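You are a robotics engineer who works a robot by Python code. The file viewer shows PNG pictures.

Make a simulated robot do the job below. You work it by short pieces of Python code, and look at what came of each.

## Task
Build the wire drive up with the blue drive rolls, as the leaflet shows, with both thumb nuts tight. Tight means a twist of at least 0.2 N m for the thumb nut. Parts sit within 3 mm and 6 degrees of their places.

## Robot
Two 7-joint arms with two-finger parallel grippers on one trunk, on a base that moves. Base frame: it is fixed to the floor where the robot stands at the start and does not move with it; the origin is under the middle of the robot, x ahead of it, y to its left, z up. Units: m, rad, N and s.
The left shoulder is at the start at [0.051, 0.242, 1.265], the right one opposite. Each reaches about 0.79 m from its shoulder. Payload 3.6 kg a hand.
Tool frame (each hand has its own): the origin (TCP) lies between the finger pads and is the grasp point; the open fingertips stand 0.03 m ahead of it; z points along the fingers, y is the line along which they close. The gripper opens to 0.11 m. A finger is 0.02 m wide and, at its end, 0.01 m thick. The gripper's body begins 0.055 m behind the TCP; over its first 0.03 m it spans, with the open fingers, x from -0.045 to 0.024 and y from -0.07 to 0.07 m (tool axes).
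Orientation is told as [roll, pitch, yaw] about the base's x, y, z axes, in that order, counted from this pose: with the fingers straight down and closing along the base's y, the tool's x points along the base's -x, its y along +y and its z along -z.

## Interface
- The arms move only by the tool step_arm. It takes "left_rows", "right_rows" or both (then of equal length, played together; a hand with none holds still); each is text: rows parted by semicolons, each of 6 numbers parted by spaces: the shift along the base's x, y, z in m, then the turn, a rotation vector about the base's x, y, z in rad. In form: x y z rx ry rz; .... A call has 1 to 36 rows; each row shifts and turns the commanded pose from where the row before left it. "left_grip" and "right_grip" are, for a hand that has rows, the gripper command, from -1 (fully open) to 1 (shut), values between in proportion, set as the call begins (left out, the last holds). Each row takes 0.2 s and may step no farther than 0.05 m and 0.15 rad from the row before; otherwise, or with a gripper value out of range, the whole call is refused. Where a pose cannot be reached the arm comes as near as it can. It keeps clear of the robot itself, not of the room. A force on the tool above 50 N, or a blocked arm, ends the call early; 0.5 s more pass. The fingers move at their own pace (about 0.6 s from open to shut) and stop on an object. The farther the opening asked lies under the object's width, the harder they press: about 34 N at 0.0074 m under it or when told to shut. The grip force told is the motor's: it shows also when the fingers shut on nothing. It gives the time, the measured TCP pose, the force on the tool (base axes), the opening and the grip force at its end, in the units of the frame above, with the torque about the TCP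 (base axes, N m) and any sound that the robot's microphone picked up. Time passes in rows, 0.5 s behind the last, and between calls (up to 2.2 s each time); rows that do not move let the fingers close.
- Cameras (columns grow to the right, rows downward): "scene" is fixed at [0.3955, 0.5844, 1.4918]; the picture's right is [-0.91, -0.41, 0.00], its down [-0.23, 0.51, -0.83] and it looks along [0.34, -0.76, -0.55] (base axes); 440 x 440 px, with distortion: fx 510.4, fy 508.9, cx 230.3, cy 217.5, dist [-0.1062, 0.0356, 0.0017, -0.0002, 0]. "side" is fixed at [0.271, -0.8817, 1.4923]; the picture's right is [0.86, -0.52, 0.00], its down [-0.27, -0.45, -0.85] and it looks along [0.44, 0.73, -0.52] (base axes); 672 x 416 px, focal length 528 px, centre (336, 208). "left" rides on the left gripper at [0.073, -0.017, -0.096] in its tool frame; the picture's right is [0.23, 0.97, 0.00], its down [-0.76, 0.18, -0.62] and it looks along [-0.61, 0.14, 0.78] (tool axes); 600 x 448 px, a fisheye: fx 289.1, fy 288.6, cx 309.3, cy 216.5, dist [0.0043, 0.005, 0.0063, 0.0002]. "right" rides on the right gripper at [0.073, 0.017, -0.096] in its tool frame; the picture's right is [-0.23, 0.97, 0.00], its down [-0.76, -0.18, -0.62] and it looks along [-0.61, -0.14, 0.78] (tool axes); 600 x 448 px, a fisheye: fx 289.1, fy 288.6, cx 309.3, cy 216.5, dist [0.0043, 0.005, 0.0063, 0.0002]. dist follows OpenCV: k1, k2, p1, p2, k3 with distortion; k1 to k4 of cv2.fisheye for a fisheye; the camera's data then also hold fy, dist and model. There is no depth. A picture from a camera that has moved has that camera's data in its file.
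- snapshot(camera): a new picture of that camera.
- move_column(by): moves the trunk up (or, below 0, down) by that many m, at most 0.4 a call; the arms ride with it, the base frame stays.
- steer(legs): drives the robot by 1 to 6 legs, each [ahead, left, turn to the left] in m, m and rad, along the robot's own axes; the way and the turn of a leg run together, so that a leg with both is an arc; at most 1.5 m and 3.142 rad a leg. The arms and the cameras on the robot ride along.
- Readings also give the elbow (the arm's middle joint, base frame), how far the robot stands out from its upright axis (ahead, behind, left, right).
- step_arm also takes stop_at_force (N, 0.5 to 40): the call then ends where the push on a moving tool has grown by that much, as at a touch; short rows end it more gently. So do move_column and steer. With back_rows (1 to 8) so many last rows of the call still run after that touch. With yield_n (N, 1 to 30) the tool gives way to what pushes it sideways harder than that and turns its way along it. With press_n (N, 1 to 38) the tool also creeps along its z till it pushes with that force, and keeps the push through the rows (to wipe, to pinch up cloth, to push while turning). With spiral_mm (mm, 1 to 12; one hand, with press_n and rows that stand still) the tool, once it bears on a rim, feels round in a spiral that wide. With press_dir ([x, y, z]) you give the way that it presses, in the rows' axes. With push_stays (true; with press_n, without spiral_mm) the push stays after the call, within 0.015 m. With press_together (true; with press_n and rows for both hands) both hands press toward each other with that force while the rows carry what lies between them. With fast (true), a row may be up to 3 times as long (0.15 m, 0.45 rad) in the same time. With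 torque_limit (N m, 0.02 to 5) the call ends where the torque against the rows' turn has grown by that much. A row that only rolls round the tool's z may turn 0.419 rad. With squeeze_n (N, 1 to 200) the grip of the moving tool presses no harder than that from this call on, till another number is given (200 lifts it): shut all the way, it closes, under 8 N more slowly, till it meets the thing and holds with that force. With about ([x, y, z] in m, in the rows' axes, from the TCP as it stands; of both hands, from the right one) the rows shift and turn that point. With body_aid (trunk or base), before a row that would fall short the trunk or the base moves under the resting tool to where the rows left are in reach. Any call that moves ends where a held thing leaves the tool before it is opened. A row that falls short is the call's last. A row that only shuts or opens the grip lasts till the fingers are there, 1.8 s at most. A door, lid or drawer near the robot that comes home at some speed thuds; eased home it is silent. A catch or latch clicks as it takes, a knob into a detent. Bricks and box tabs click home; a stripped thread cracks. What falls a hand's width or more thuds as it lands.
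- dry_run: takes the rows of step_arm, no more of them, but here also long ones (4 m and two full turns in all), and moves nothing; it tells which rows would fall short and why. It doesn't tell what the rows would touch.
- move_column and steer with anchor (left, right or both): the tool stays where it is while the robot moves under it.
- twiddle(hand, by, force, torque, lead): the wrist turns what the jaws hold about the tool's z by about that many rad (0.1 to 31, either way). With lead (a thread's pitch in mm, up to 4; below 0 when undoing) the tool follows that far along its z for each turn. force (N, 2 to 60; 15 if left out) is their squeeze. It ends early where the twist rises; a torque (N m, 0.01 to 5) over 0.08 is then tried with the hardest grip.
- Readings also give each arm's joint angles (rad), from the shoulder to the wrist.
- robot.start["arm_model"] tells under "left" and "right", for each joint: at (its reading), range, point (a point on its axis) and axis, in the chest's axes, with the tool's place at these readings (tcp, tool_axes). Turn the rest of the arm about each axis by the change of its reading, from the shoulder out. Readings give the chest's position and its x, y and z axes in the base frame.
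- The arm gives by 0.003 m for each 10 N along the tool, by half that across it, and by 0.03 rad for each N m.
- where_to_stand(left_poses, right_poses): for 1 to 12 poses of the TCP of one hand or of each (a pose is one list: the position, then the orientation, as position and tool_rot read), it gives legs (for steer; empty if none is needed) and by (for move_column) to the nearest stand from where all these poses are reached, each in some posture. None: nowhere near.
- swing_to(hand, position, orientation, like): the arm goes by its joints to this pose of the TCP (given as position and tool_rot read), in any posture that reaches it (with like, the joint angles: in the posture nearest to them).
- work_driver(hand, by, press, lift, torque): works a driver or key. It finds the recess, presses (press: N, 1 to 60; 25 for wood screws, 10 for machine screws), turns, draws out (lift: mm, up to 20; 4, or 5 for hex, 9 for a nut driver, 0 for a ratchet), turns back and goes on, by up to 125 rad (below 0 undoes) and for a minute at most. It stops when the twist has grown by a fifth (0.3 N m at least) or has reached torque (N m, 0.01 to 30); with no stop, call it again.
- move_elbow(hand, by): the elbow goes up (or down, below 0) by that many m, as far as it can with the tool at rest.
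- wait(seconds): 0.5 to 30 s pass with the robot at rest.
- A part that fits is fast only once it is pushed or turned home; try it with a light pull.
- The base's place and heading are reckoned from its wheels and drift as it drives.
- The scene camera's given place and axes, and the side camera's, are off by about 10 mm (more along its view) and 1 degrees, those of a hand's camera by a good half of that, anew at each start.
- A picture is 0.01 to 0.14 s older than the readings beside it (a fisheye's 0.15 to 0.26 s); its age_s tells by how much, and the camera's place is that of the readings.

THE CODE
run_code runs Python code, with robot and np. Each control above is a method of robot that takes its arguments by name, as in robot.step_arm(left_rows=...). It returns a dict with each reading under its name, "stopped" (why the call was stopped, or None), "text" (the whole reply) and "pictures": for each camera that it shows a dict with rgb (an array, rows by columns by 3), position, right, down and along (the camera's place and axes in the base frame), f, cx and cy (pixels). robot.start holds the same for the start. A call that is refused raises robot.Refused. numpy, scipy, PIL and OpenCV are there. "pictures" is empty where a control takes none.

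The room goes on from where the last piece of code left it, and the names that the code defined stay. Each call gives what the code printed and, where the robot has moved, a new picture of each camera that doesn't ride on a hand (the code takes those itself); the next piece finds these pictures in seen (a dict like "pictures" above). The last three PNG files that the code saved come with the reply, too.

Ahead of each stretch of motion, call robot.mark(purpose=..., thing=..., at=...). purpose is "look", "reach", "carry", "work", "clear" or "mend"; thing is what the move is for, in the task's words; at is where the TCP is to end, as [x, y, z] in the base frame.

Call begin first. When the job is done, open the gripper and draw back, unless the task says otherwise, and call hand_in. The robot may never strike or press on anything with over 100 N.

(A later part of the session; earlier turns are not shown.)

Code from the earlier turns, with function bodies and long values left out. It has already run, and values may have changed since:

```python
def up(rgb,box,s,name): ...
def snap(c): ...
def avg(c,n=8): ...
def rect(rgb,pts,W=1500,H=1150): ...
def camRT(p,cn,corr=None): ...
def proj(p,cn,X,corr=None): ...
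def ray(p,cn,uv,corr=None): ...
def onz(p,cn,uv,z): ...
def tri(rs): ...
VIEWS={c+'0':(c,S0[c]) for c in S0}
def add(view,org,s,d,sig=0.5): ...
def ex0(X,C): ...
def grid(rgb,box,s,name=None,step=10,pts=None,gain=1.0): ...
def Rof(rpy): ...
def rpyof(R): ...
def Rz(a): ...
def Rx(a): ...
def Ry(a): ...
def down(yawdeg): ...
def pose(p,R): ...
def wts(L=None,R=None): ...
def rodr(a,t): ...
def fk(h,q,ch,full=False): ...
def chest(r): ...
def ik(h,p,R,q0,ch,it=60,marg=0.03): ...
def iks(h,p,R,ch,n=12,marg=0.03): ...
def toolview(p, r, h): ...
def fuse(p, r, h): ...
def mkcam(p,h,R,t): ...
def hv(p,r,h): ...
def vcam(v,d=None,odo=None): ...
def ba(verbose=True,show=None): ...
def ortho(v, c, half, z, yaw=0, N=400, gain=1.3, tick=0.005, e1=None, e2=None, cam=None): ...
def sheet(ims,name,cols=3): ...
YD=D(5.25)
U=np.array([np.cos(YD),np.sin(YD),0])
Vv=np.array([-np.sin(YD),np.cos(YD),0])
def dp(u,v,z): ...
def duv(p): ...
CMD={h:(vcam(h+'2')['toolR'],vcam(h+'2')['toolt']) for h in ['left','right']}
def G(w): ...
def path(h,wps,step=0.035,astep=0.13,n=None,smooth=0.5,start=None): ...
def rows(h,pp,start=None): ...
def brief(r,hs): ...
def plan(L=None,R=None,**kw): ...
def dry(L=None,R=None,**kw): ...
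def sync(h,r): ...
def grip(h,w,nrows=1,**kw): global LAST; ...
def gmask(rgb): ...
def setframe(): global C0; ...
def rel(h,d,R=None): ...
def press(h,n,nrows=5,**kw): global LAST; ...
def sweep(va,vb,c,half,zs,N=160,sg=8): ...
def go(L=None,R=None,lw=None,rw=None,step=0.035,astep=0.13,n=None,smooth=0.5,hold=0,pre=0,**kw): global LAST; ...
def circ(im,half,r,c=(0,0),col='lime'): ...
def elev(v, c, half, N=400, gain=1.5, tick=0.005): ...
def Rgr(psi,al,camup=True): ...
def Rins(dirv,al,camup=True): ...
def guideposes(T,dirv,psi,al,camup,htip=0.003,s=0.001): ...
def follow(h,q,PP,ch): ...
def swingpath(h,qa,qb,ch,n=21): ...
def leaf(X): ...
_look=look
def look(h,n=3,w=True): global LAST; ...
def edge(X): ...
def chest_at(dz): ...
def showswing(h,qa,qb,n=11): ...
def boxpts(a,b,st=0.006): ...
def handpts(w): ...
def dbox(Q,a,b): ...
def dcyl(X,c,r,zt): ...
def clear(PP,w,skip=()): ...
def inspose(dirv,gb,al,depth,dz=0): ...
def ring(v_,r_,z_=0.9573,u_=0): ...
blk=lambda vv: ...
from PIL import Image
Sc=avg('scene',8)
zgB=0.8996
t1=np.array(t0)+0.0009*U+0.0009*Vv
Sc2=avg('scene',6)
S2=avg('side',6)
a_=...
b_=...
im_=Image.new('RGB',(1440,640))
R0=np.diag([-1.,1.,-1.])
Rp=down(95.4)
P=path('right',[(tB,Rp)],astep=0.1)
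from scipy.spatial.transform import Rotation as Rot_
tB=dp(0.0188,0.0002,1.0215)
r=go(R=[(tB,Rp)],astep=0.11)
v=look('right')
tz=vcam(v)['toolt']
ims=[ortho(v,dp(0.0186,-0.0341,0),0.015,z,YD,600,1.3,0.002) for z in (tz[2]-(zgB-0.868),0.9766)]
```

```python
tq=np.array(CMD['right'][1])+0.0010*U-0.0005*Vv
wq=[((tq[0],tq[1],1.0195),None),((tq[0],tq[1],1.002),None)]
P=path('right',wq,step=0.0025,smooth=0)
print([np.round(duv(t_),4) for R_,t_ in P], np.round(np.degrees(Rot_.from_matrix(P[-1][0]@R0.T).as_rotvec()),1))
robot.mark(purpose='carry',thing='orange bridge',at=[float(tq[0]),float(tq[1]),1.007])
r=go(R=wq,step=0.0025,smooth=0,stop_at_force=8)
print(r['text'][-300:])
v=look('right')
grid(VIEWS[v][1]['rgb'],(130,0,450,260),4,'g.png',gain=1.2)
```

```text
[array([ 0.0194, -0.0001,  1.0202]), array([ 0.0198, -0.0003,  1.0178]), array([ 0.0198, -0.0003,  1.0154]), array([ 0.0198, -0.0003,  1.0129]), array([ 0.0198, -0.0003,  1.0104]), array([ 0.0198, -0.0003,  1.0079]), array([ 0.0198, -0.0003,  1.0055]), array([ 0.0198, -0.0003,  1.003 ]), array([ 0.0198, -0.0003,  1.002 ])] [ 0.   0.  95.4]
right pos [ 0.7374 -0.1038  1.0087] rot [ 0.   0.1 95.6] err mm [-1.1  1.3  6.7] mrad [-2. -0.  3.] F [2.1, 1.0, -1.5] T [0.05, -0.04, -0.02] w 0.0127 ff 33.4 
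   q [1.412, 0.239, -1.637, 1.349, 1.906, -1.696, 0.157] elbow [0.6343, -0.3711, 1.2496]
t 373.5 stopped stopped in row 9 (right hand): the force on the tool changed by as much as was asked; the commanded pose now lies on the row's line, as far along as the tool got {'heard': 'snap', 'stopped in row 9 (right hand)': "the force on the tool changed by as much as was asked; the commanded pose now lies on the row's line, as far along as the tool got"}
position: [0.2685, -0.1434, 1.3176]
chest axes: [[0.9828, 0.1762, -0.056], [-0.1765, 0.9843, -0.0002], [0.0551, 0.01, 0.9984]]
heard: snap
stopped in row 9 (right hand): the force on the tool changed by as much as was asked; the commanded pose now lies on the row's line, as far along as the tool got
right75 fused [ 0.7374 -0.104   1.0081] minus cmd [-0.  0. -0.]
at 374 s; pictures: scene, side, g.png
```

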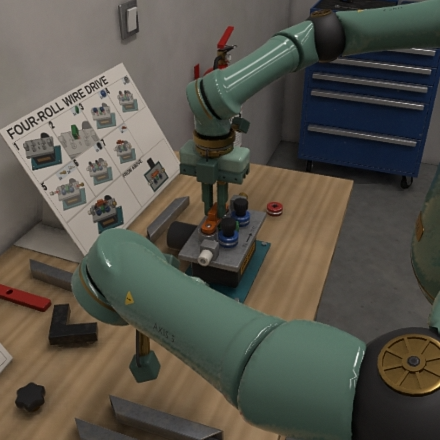

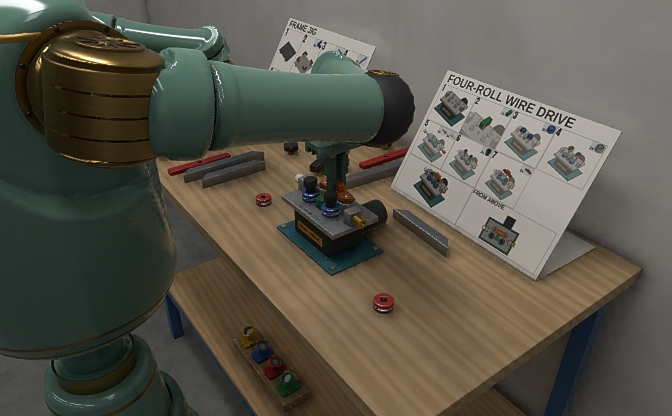

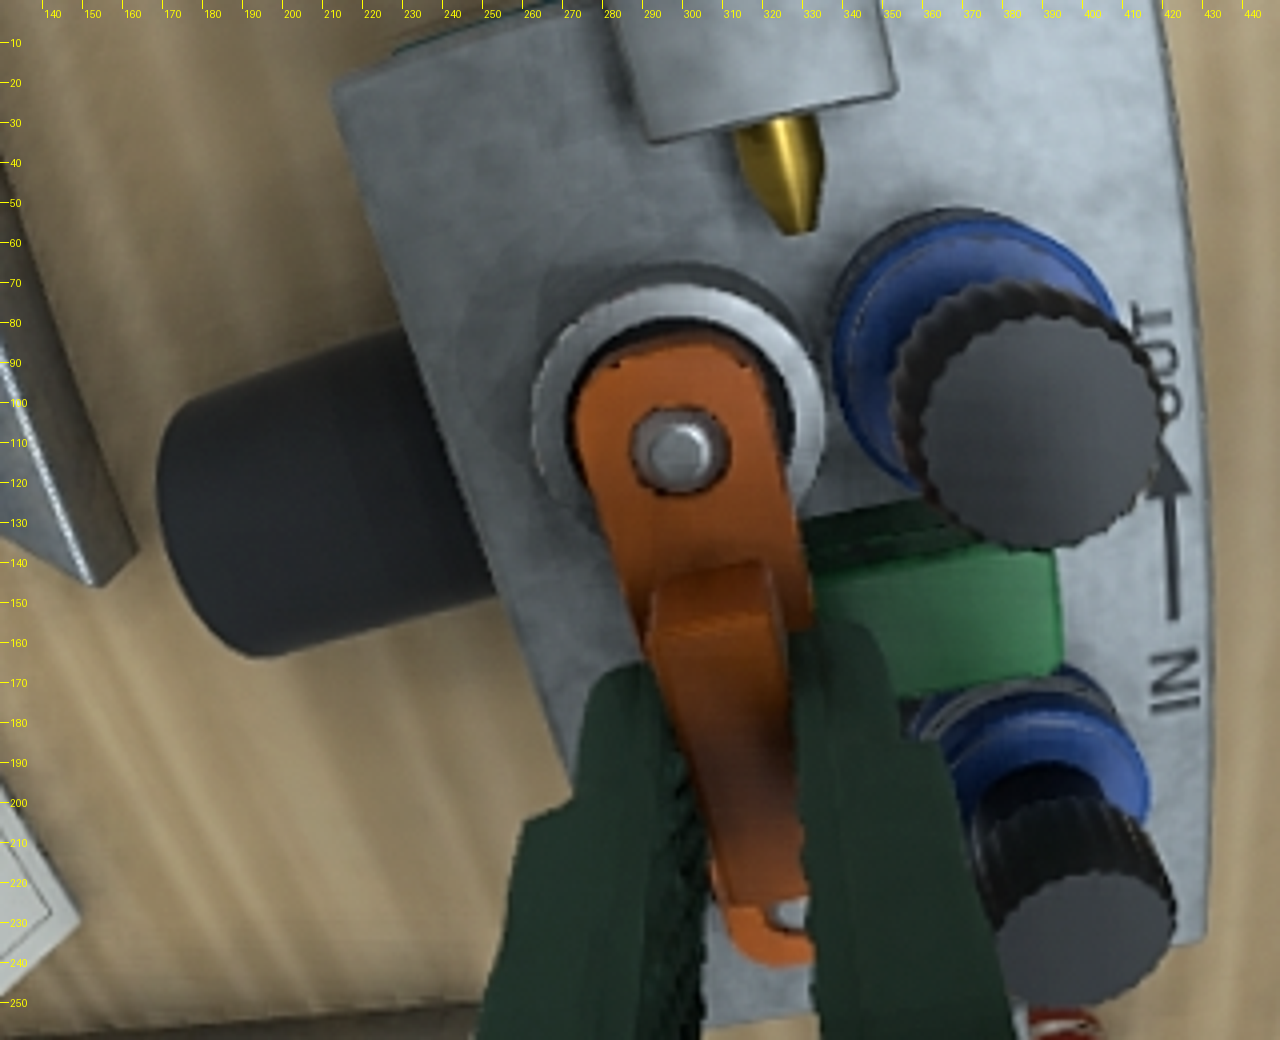

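```python
robot.mark(purpose='work',thing='orange bridge',at=[0.7374,-0.104,1.009])
r=robot.step_arm(right_rows='0 0 0.0008 0 0 0; 0 0 0.0008 0 0 0; 0 0 0 0 0 0; 0 0 0 0 0 0; 0 0 0 0 0 0',stop_at_force=5)
LAST=r
print(r['right_position'],r['right_contact_force'],r.get('right_mean force'),r['stopped'],r.get('heard'))
print(r['text'][-200:])
v=_look('right')
grid(VIEWS[v][1]['rgb'],(130,0,450,260),4,'g.png',gain=1.2)
```

```text
[0.7374, -0.1038, 1.0087] [2.5, -1.9, -3.3] [2.05, -1.62, -3.38] None None
[0.2458, -0.1521, 0.176]
stands out: [0.548, 0.301, 0.559, 0.352]
chest position: [0.2691, -0.1437, 1.3177]
chest axes: [[0.9828, 0.1761, -0.0564], [-0.1764, 0.9843, 0.0002], [0.0555, 0.0098, 0.9984]]
right76 fused [ 0.7374 -0.104   1.0081] minus cmd [-0.  0. -0.]
at 375 s; pictures: scene, side, g.png
```

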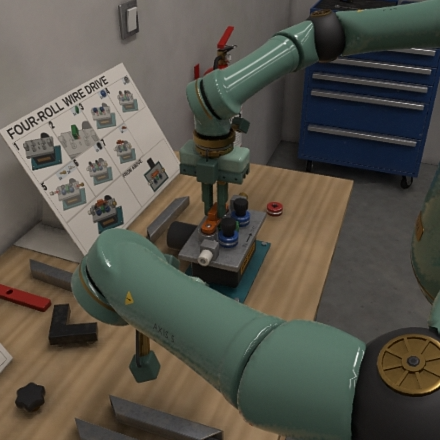

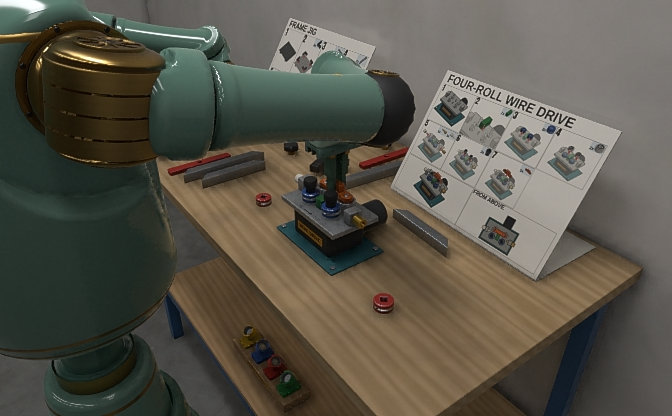

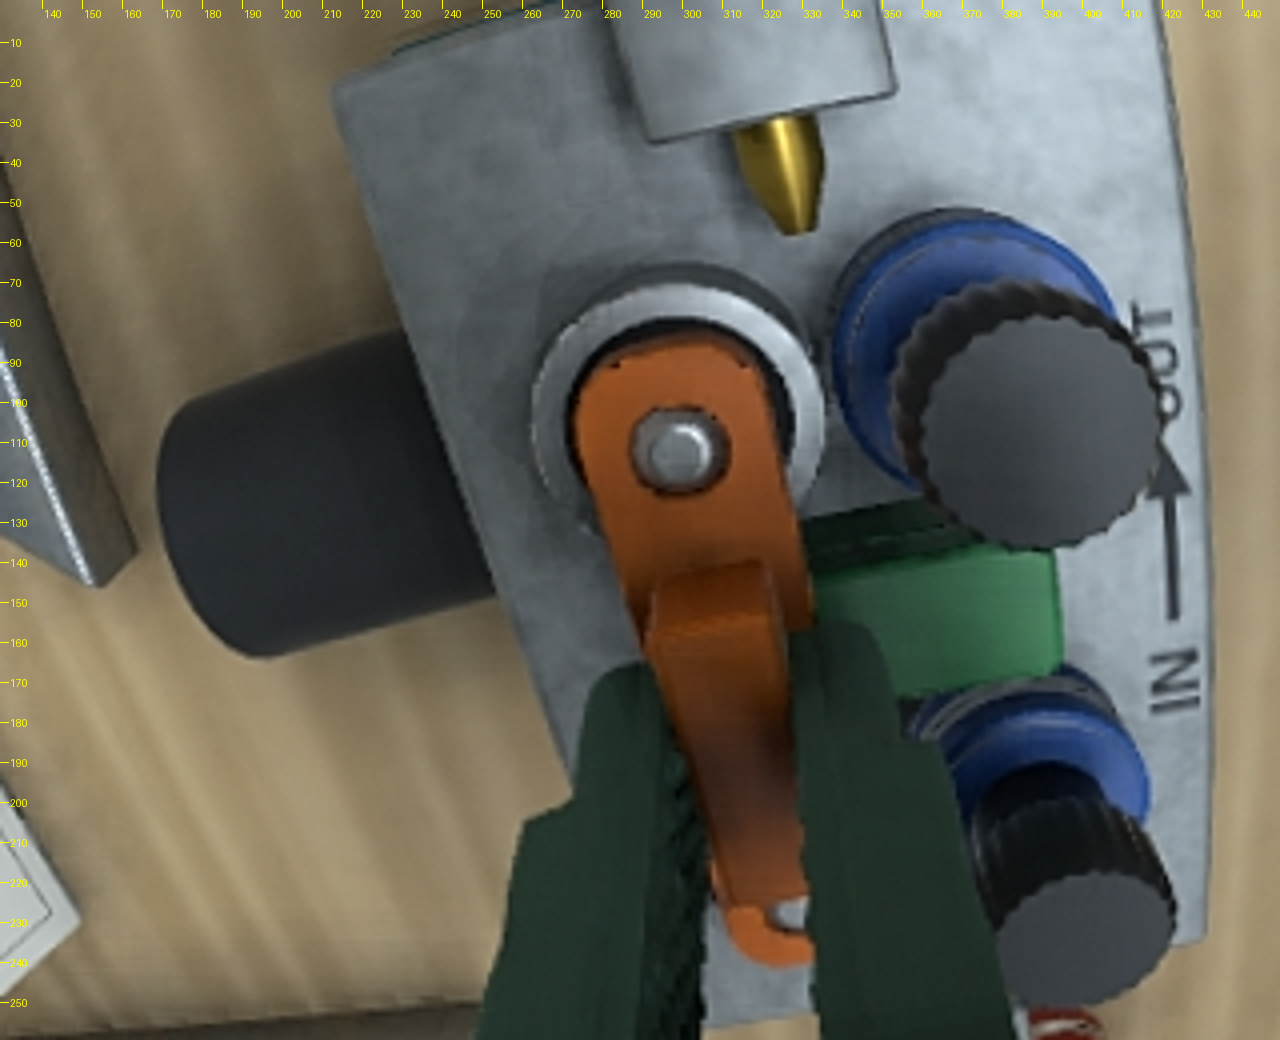

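```python
add('right74',(130,0),4,{'pFR':(349,84),'pNL':(1180,892),'kR3':(644,134),'kR2':(867,87)})
ba(verbose=False); setframe()
ims=[]
for k in ('right67','right72','right74','right75'):
    ims.append(ortho(k,dp(-0.0186,0.034,0),0.02,0.9945,YD,700,2.5,0.1))
sheet(ims,'o.png',2)
```

```text
C0 [ 0.7188 -0.1066  0.    ] [array([-0.0187,  0.0339,  0.9775]), array([-0.0184, -0.034 ,  0.9774]), array([0.0187, 0.0342, 0.9767]), array([ 0.0184, -0.034 ,  0.9767]), array([-0.0162, -0.0002,  0.9561]), array([ 0.0156, -0.    ,  0.9561])]
at 375 s; pictures: o.png
```

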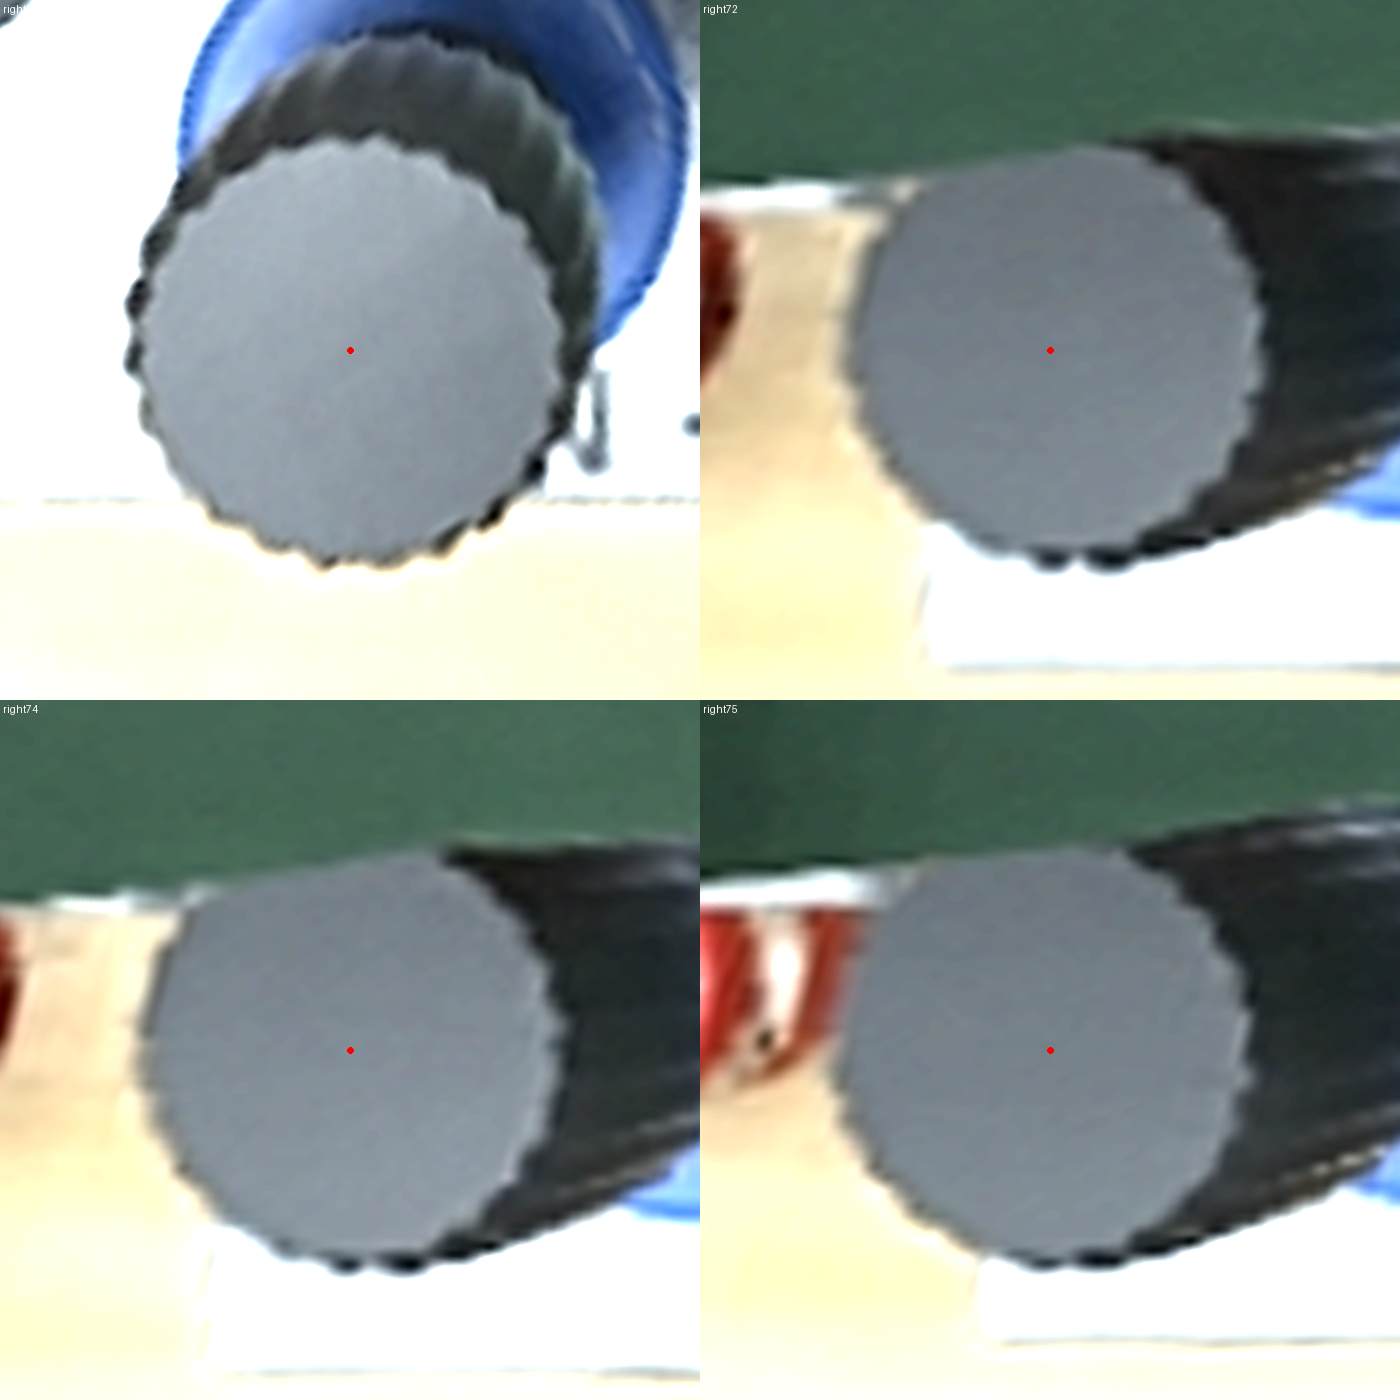

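```python
sync('right',r)
pe=dp(-0.03,-0.11,1.12)
robot.mark(purpose='clear',thing='orange bridge',at=[float(q) for q in pe])
tc=np.array(CMD['right'][1])
wq=[((tc[0],tc[1],1.03),None),((tc[0],tc[1],1.06),None),(dp(0.005,-0.035,1.10),None),(pe,None)]
P=path('right',wq,step=0.03)
for R_,t_ in P: print(np.round(duv(t_),4), np.round(np.degrees(Rot_.from_matrix(R_@R0.T).as_rotvec()),1))
r=go(R=wq,rw=0.04,pre=3,step=0.03)
v=look('right'); vF=v
Rr=avg('right',6)
Image.fromarray(np.clip(Rr['rgb']*1.2,0,255).astype(np.uint8)).resize((1200,896),Image.LANCZOS).save('r.png')
Sc2=avg('scene',8); S2=avg('side',8)
a_=Image.fromarray(np.clip(S2['rgb']*1.5,0,255).astype(np.uint8)).crop((285,160,385,240)).resize((800,640),Image.LANCZOS)
b_=Image.fromarray(np.clip(Sc2['rgb']*1.5,0,255).astype(np.uint8)).crop((185,185,275,275)).resize((640,640),Image.LANCZOS)
im_=Image.new('RGB',(1440,640)); im_.paste(a_,(0,0)); im_.paste(b_,(800,0)); im_.save('s.png')
```

```text
[0.0187 0.0009 1.0246] [-0.1  0.1 95.6]
[ 0.018  -0.0009  1.0513] [-0.1  0.1 95.6]
[ 0.0137 -0.0122  1.0739] [-0.1  0.1 95.6]
[ 0.0066 -0.0302  1.0926] [-0.1  0.1 95.6]
[-0.003  -0.052   1.1041] [-0.1  0.1 95.6]
[-0.0142 -0.0761  1.111 ] [-0.1  0.1 95.6]
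[-0.0255 -0.1003  1.1174] [-0.1  0.1 95.6]
[-0.03 -0.11  1.12] [-0.1  0.1 95.6]
right pos [ 0.6992 -0.2191  1.1222] rot [ 0.   0.1 95.6] err mm [ 0.2 -0.2  2.2] mrad [-1. -0. -1.] F [-0.3, -0.2, 0.0] T [0.01, -0.01, -0.03] w 0.0397 ff 0.1 
   q [1.656, 0.653, -1.623, 1.874, 2.173, -1.857, 0.319] elbow [0.6218, -0.4959, 1.3235]
t 380.1 stopped None {}
right77 fused [ 0.7    -0.2194  1.1218] minus cmd [ 1.  -0.5  1.8]
at 381 s; pictures: scene, side, r.png, s.png
```

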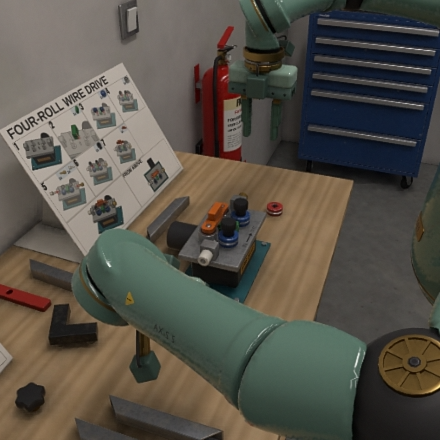

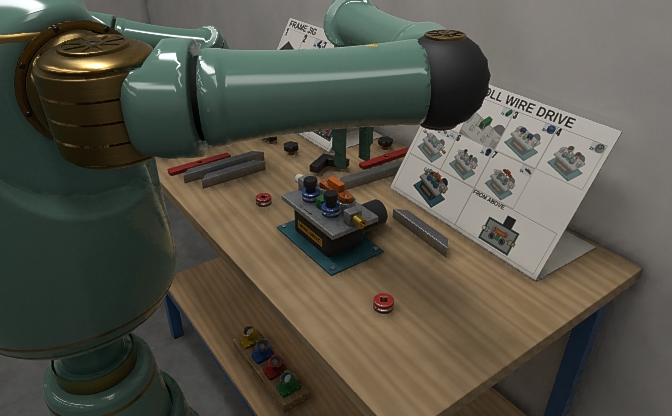

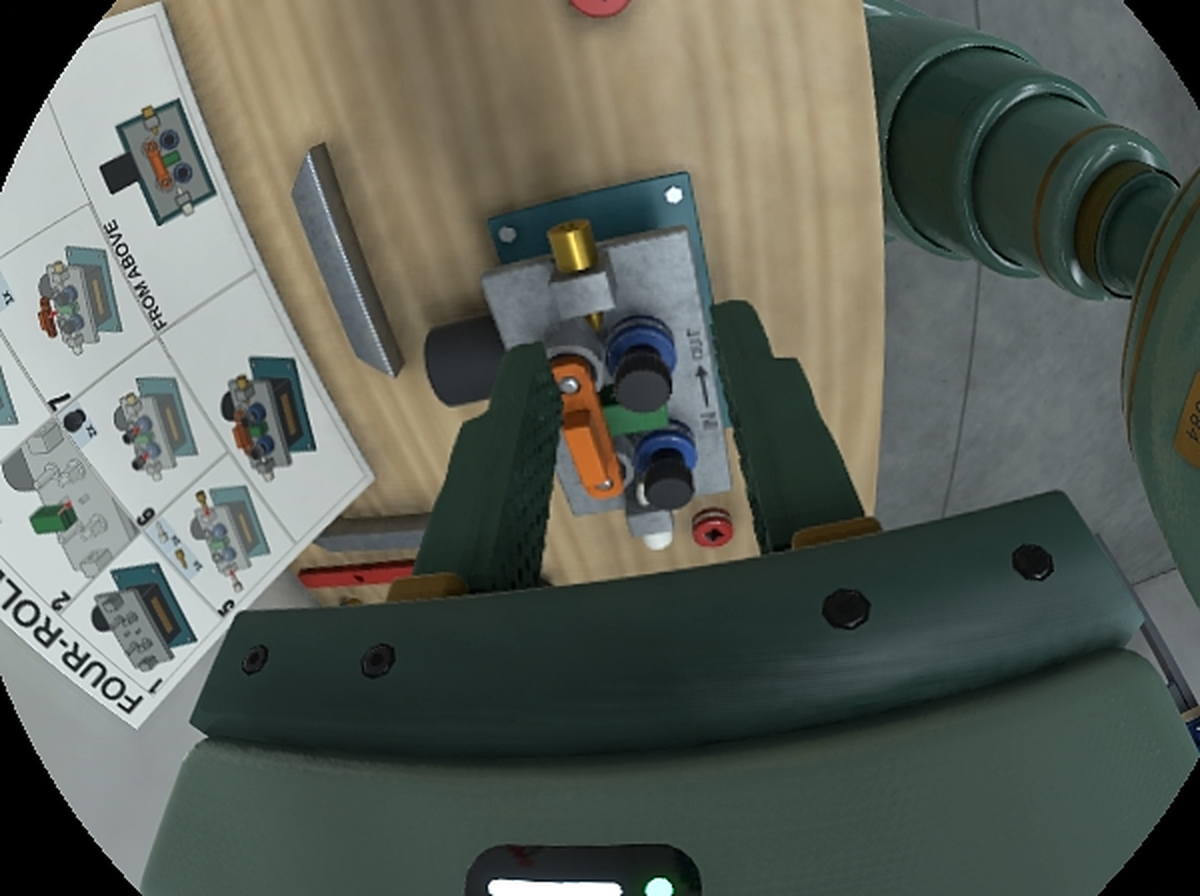

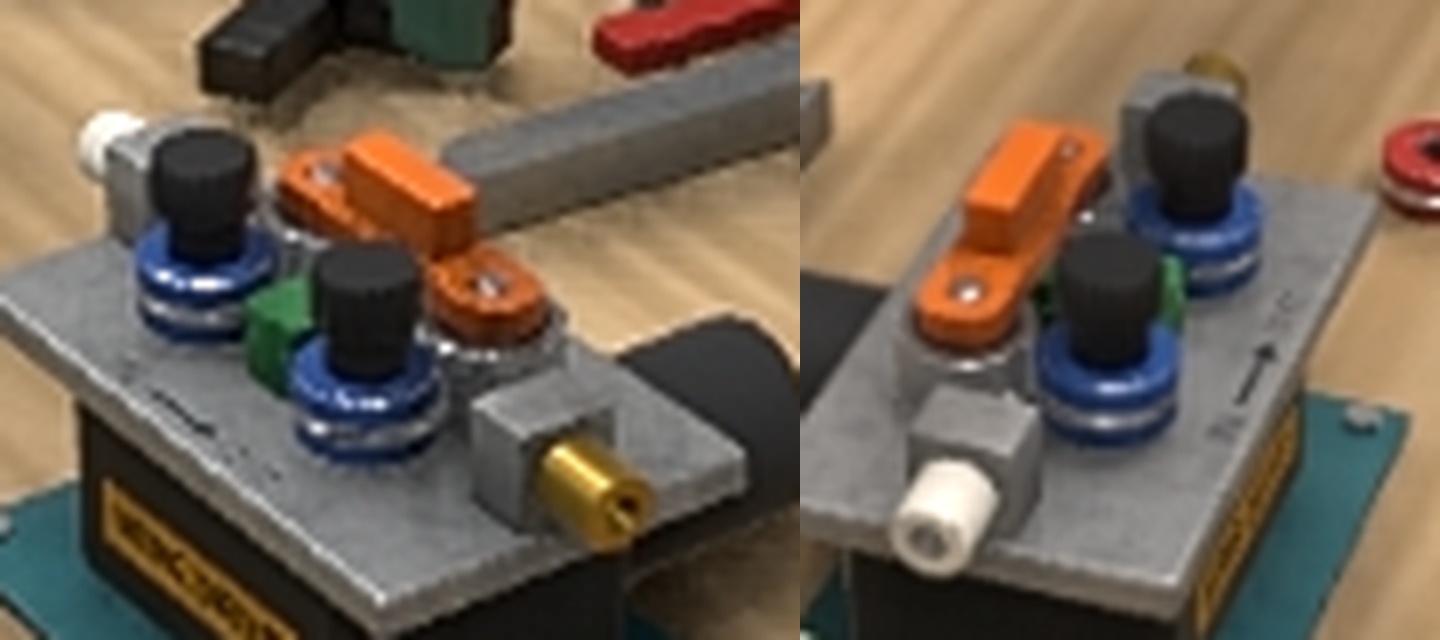

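```python
ims=[ortho(k,dp(0,0.085,0),0.04,0.958,YD,450,1.5,0.005) for k in ('right64','right67','right77')]
ims+=[ortho(k,dp(0,-0.085,0),0.04,0.958,YD,450,1.5,0.005) for k in ('right69','right75','right77')]
sheet(ims,'o.png',3)
top=Image.fromarray(np.clip(Rr['rgb']*1.2,0,255).astype(np.uint8))
a_=top.crop((40,40,120,120)).resize((720,720),Image.LANCZOS).rotate(-108)
b_=ortho('right77',dp(0,0,0),0.13,0.96,YD,720,1.3,1.0)
im_=Image.new('RGB',(1440,720)); im_.paste(a_,(0,0)); im_.paste(b_,(720,0)); im_.save('s.png')
Ll=avg('left',6)
Image.fromarray(np.clip(Ll['rgb']*1.4,0,255).astype(np.uint8)).crop((230,130,370,250)).resize((1120,960),Image.LANCZOS).rotate(180).save('l.png')
```

```text
at 381 s; pictures: o.png, s.png, l.png
```

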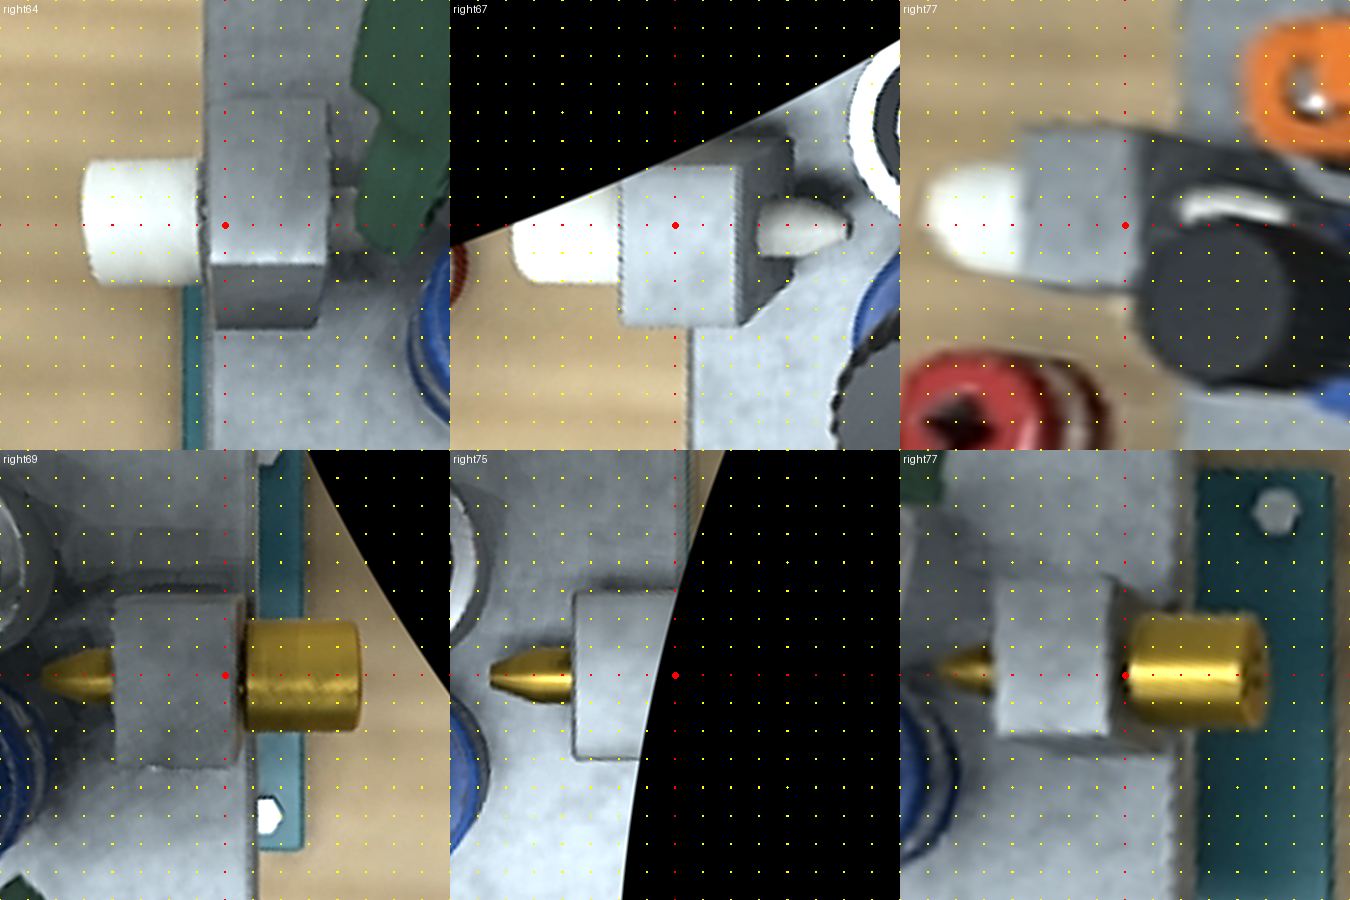

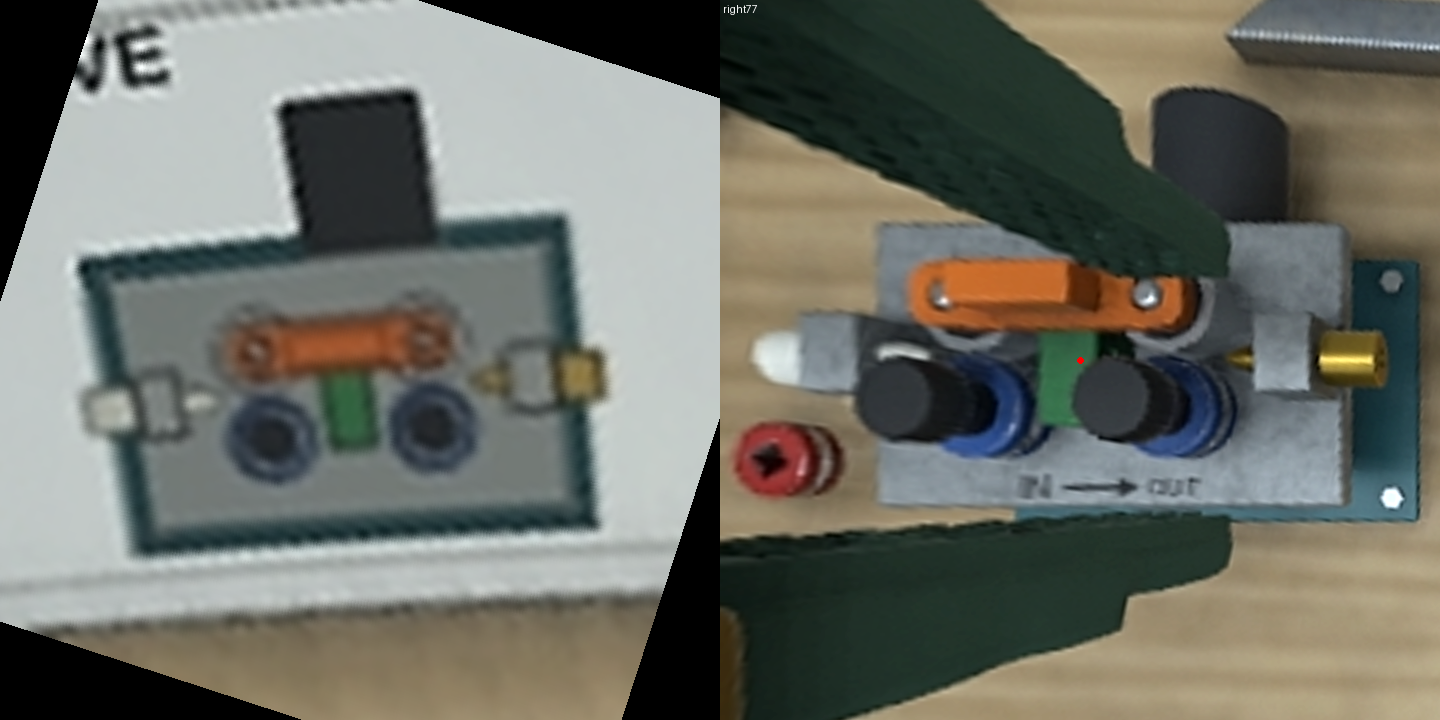

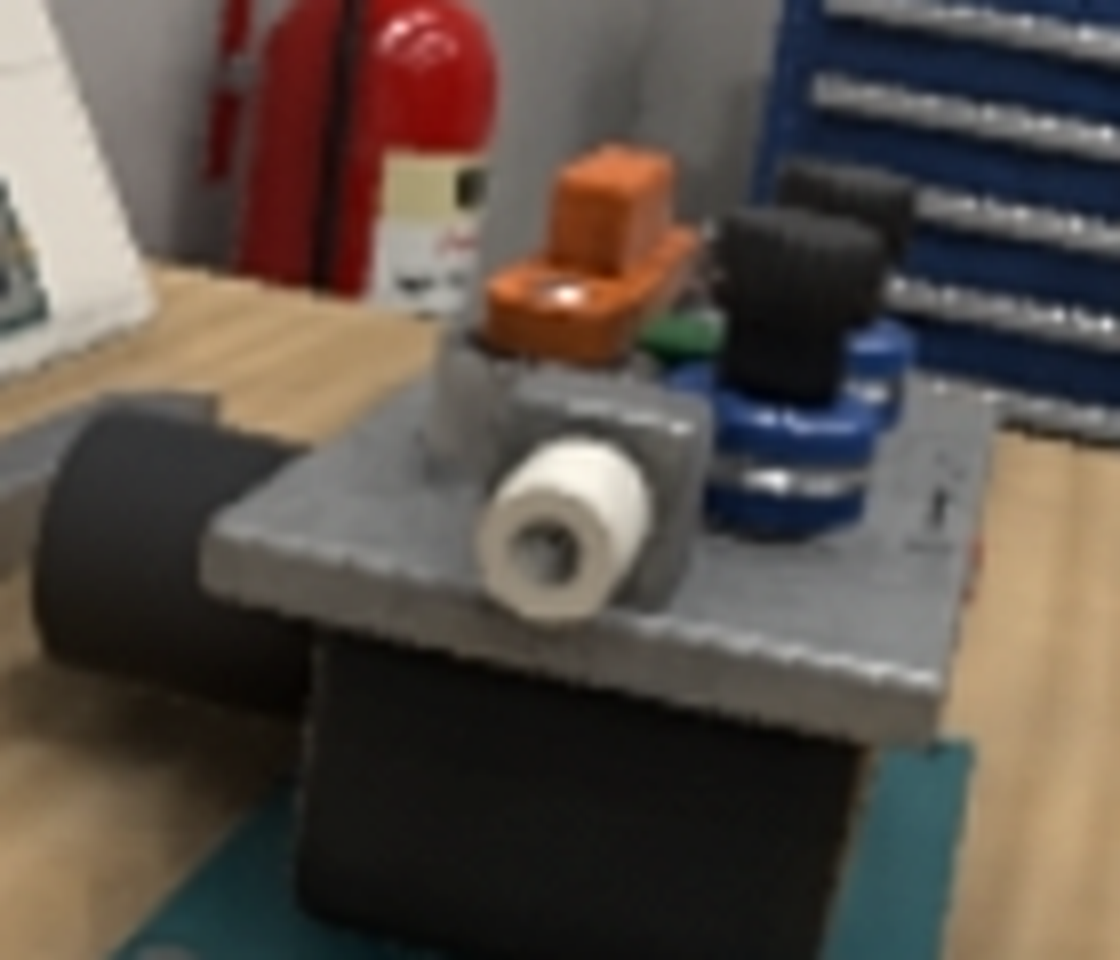

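```python
Rr=avg('right',16)
top=Image.fromarray(np.clip(Rr['rgb']*1.2,0,255).astype(np.uint8))
top.crop((0,100,170,340)).resize((1020,1440),Image.LANCZOS).rotate(-115,expand=True,resample=Image.BICUBIC).resize((1400,1250)).save('lf.png')
ims=[]
for rgb in (VIEWS['left63'][1]['rgb'],VIEWS['left68'][1]['rgb'],Ll['rgb']):
    ims.append(Image.fromarray(np.clip(rgb*1.3,0,255).astype(np.uint8)).crop((275,160,325,210)).resize((450,450),Image.LANCZOS))
for rgb in (Sc['rgb'],Sc2['rgb']):
    ims.append(Image.fromarray(np.clip(rgb*1.3,0,255).astype(np.uint8)).crop((190,232,226,268)).resize((450,450),Image.LANCZOS))
sheet(ims,'o.png',3)
```

```text
at 381 s; pictures: lf.png, o.png
```

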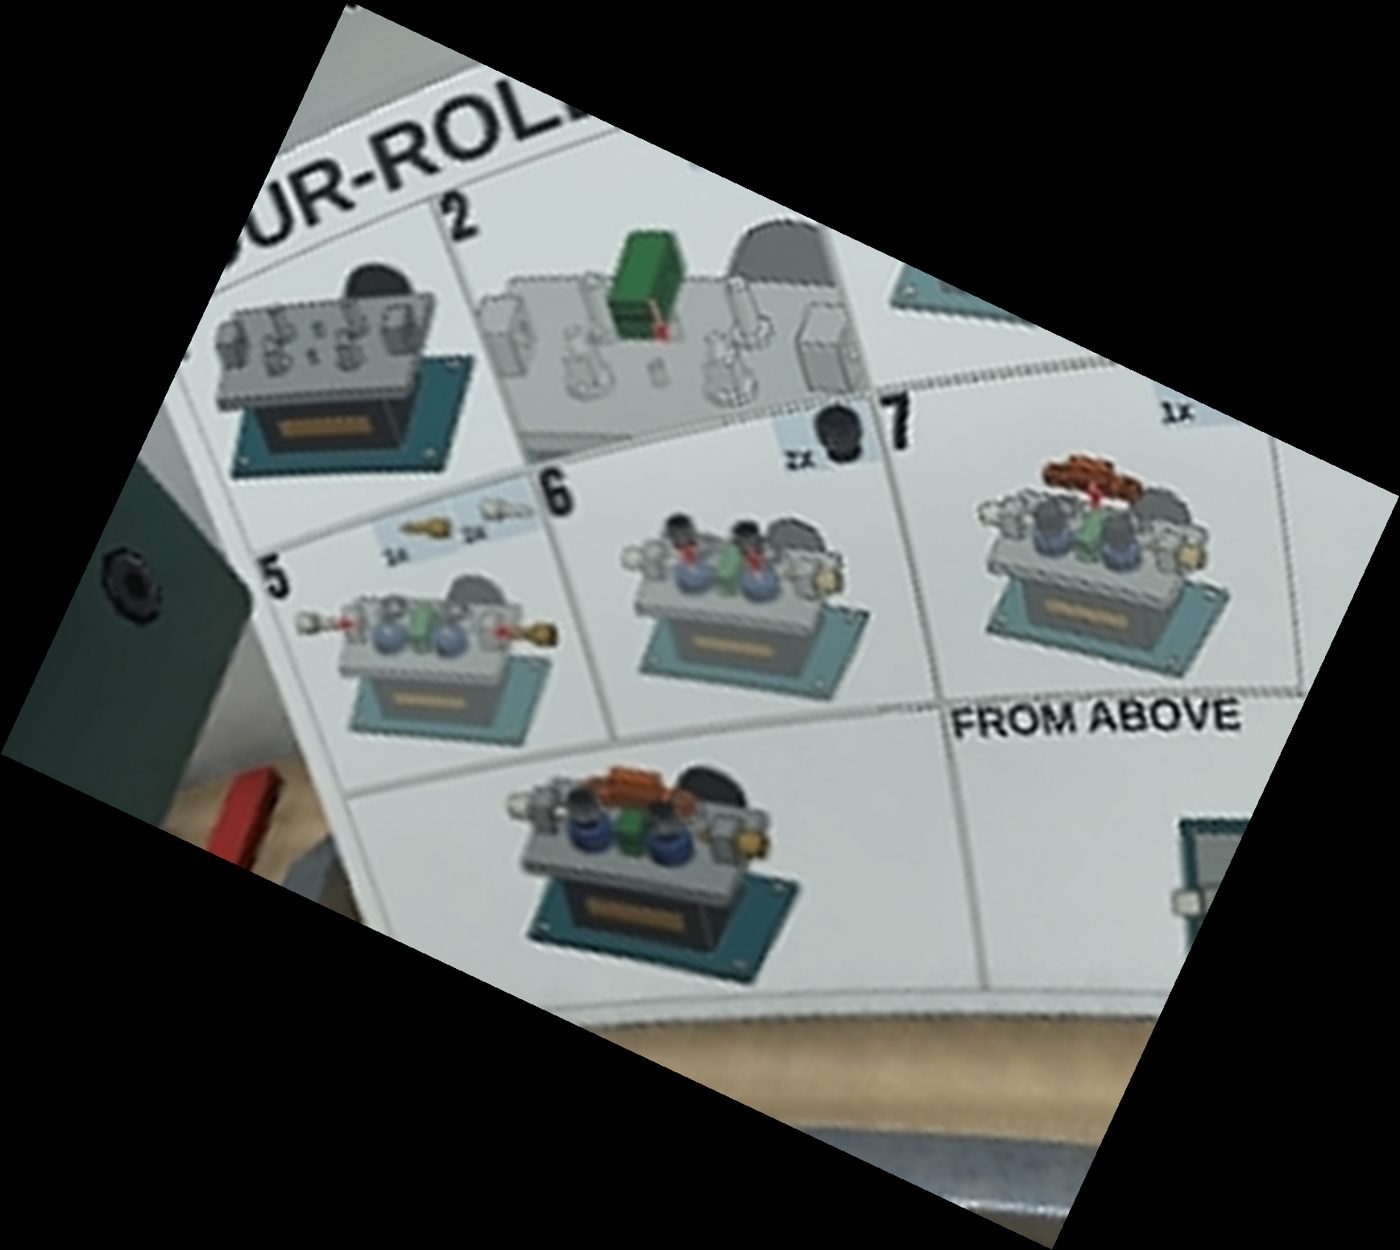

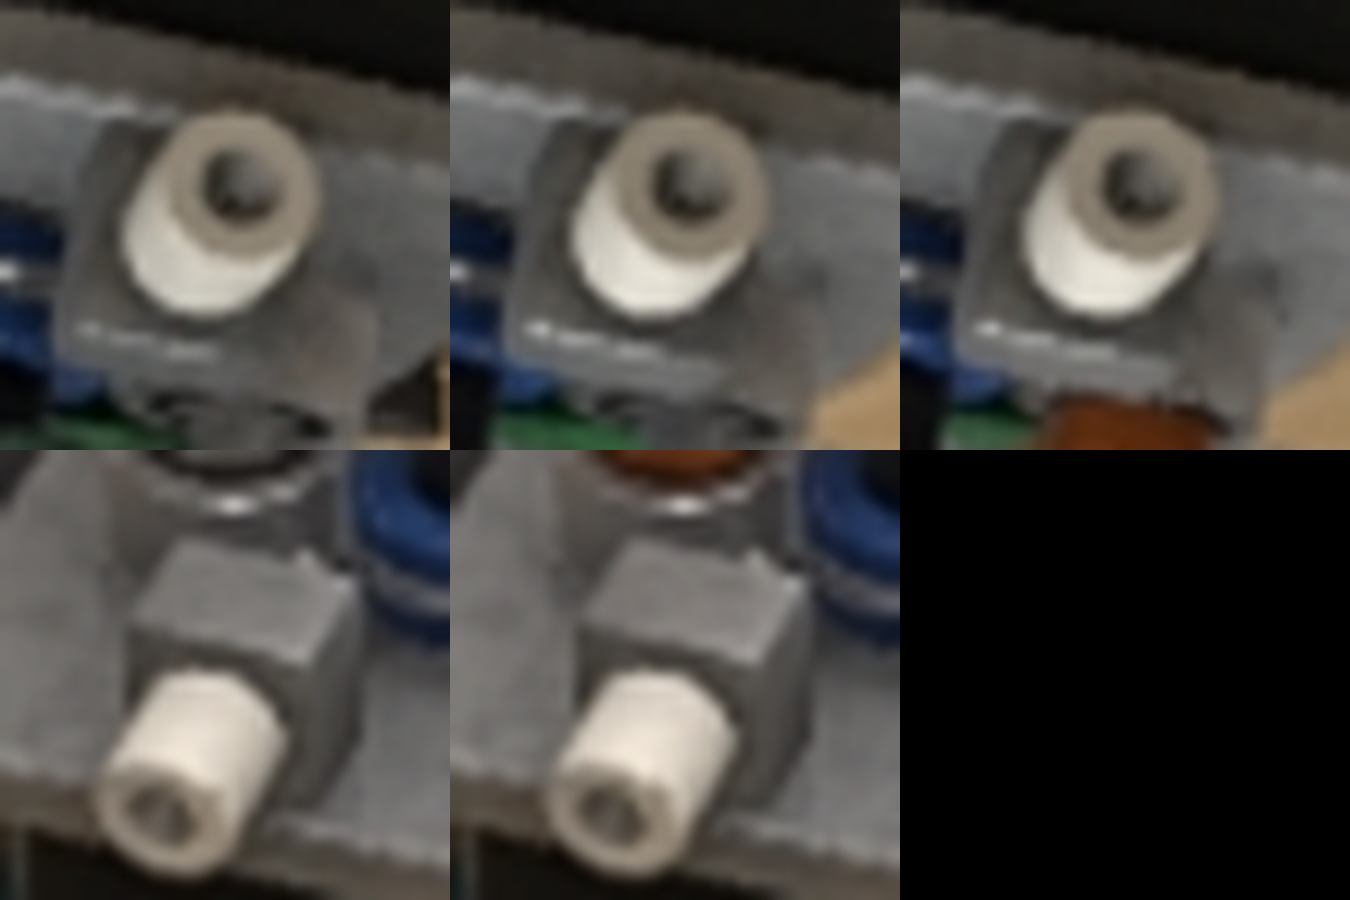

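```python
for k in ('right64','right69'): print(k,duv(np.array(vcam(k)['position'])))
ims=[ortho('right64',dp(0,0.09,0),0.022,z,YD,440,1.1,0.002) for z in (0.958,0.968,0.972)]
ims+=[ortho('right69',dp(0,-0.09,0),0.022,z,YD,440,1.6,0.002) for z in (0.958,0.968,0.972)]
sheet(ims,'o.png',3)
```

```text
right64 [-0.07410992  0.08350822  1.10680405]
right69 [ 0.01939248 -0.09979884  1.10437511]
at 381 s; pictures: o.png
```

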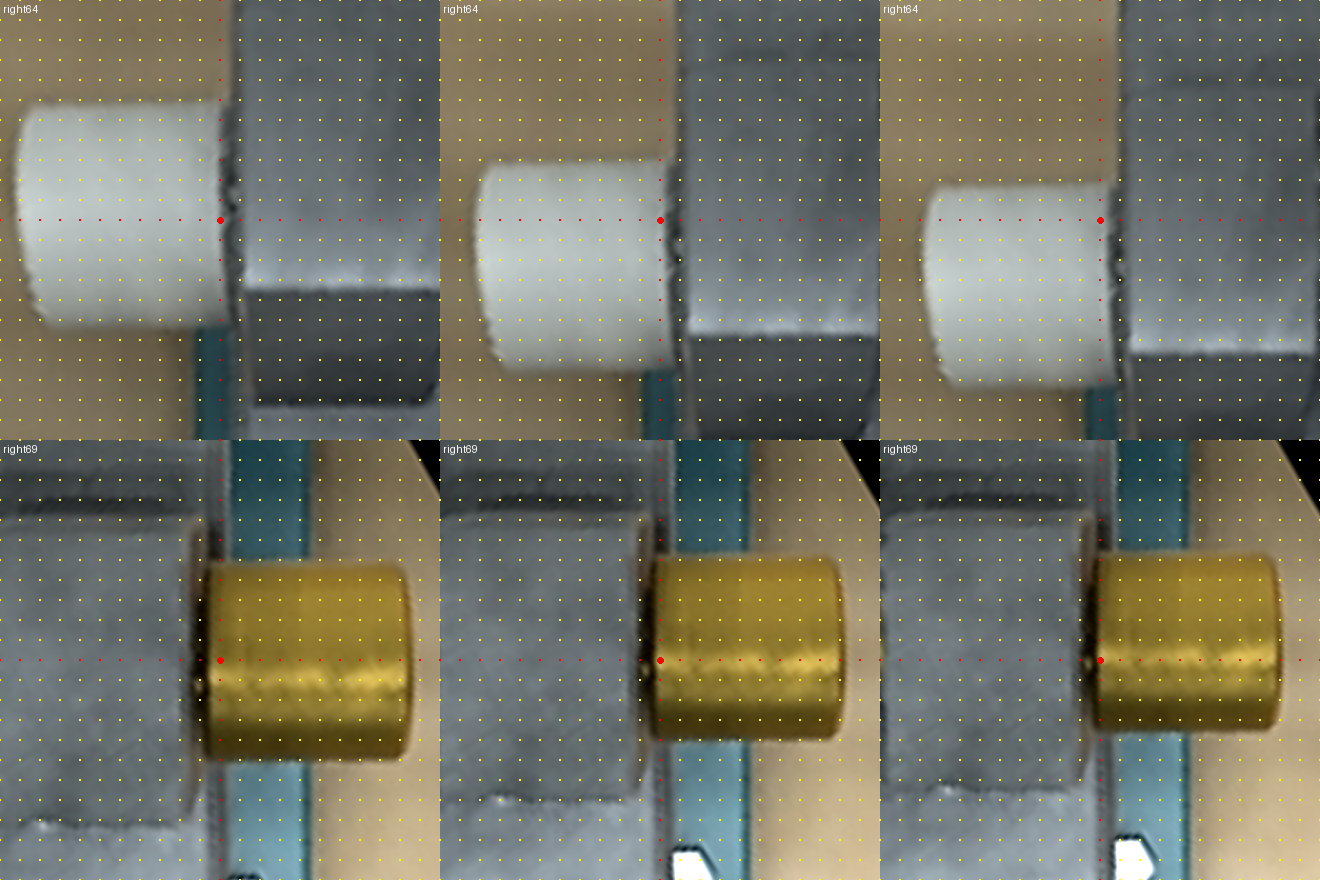

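Request:
hand_in()

```text
Handed in.
```

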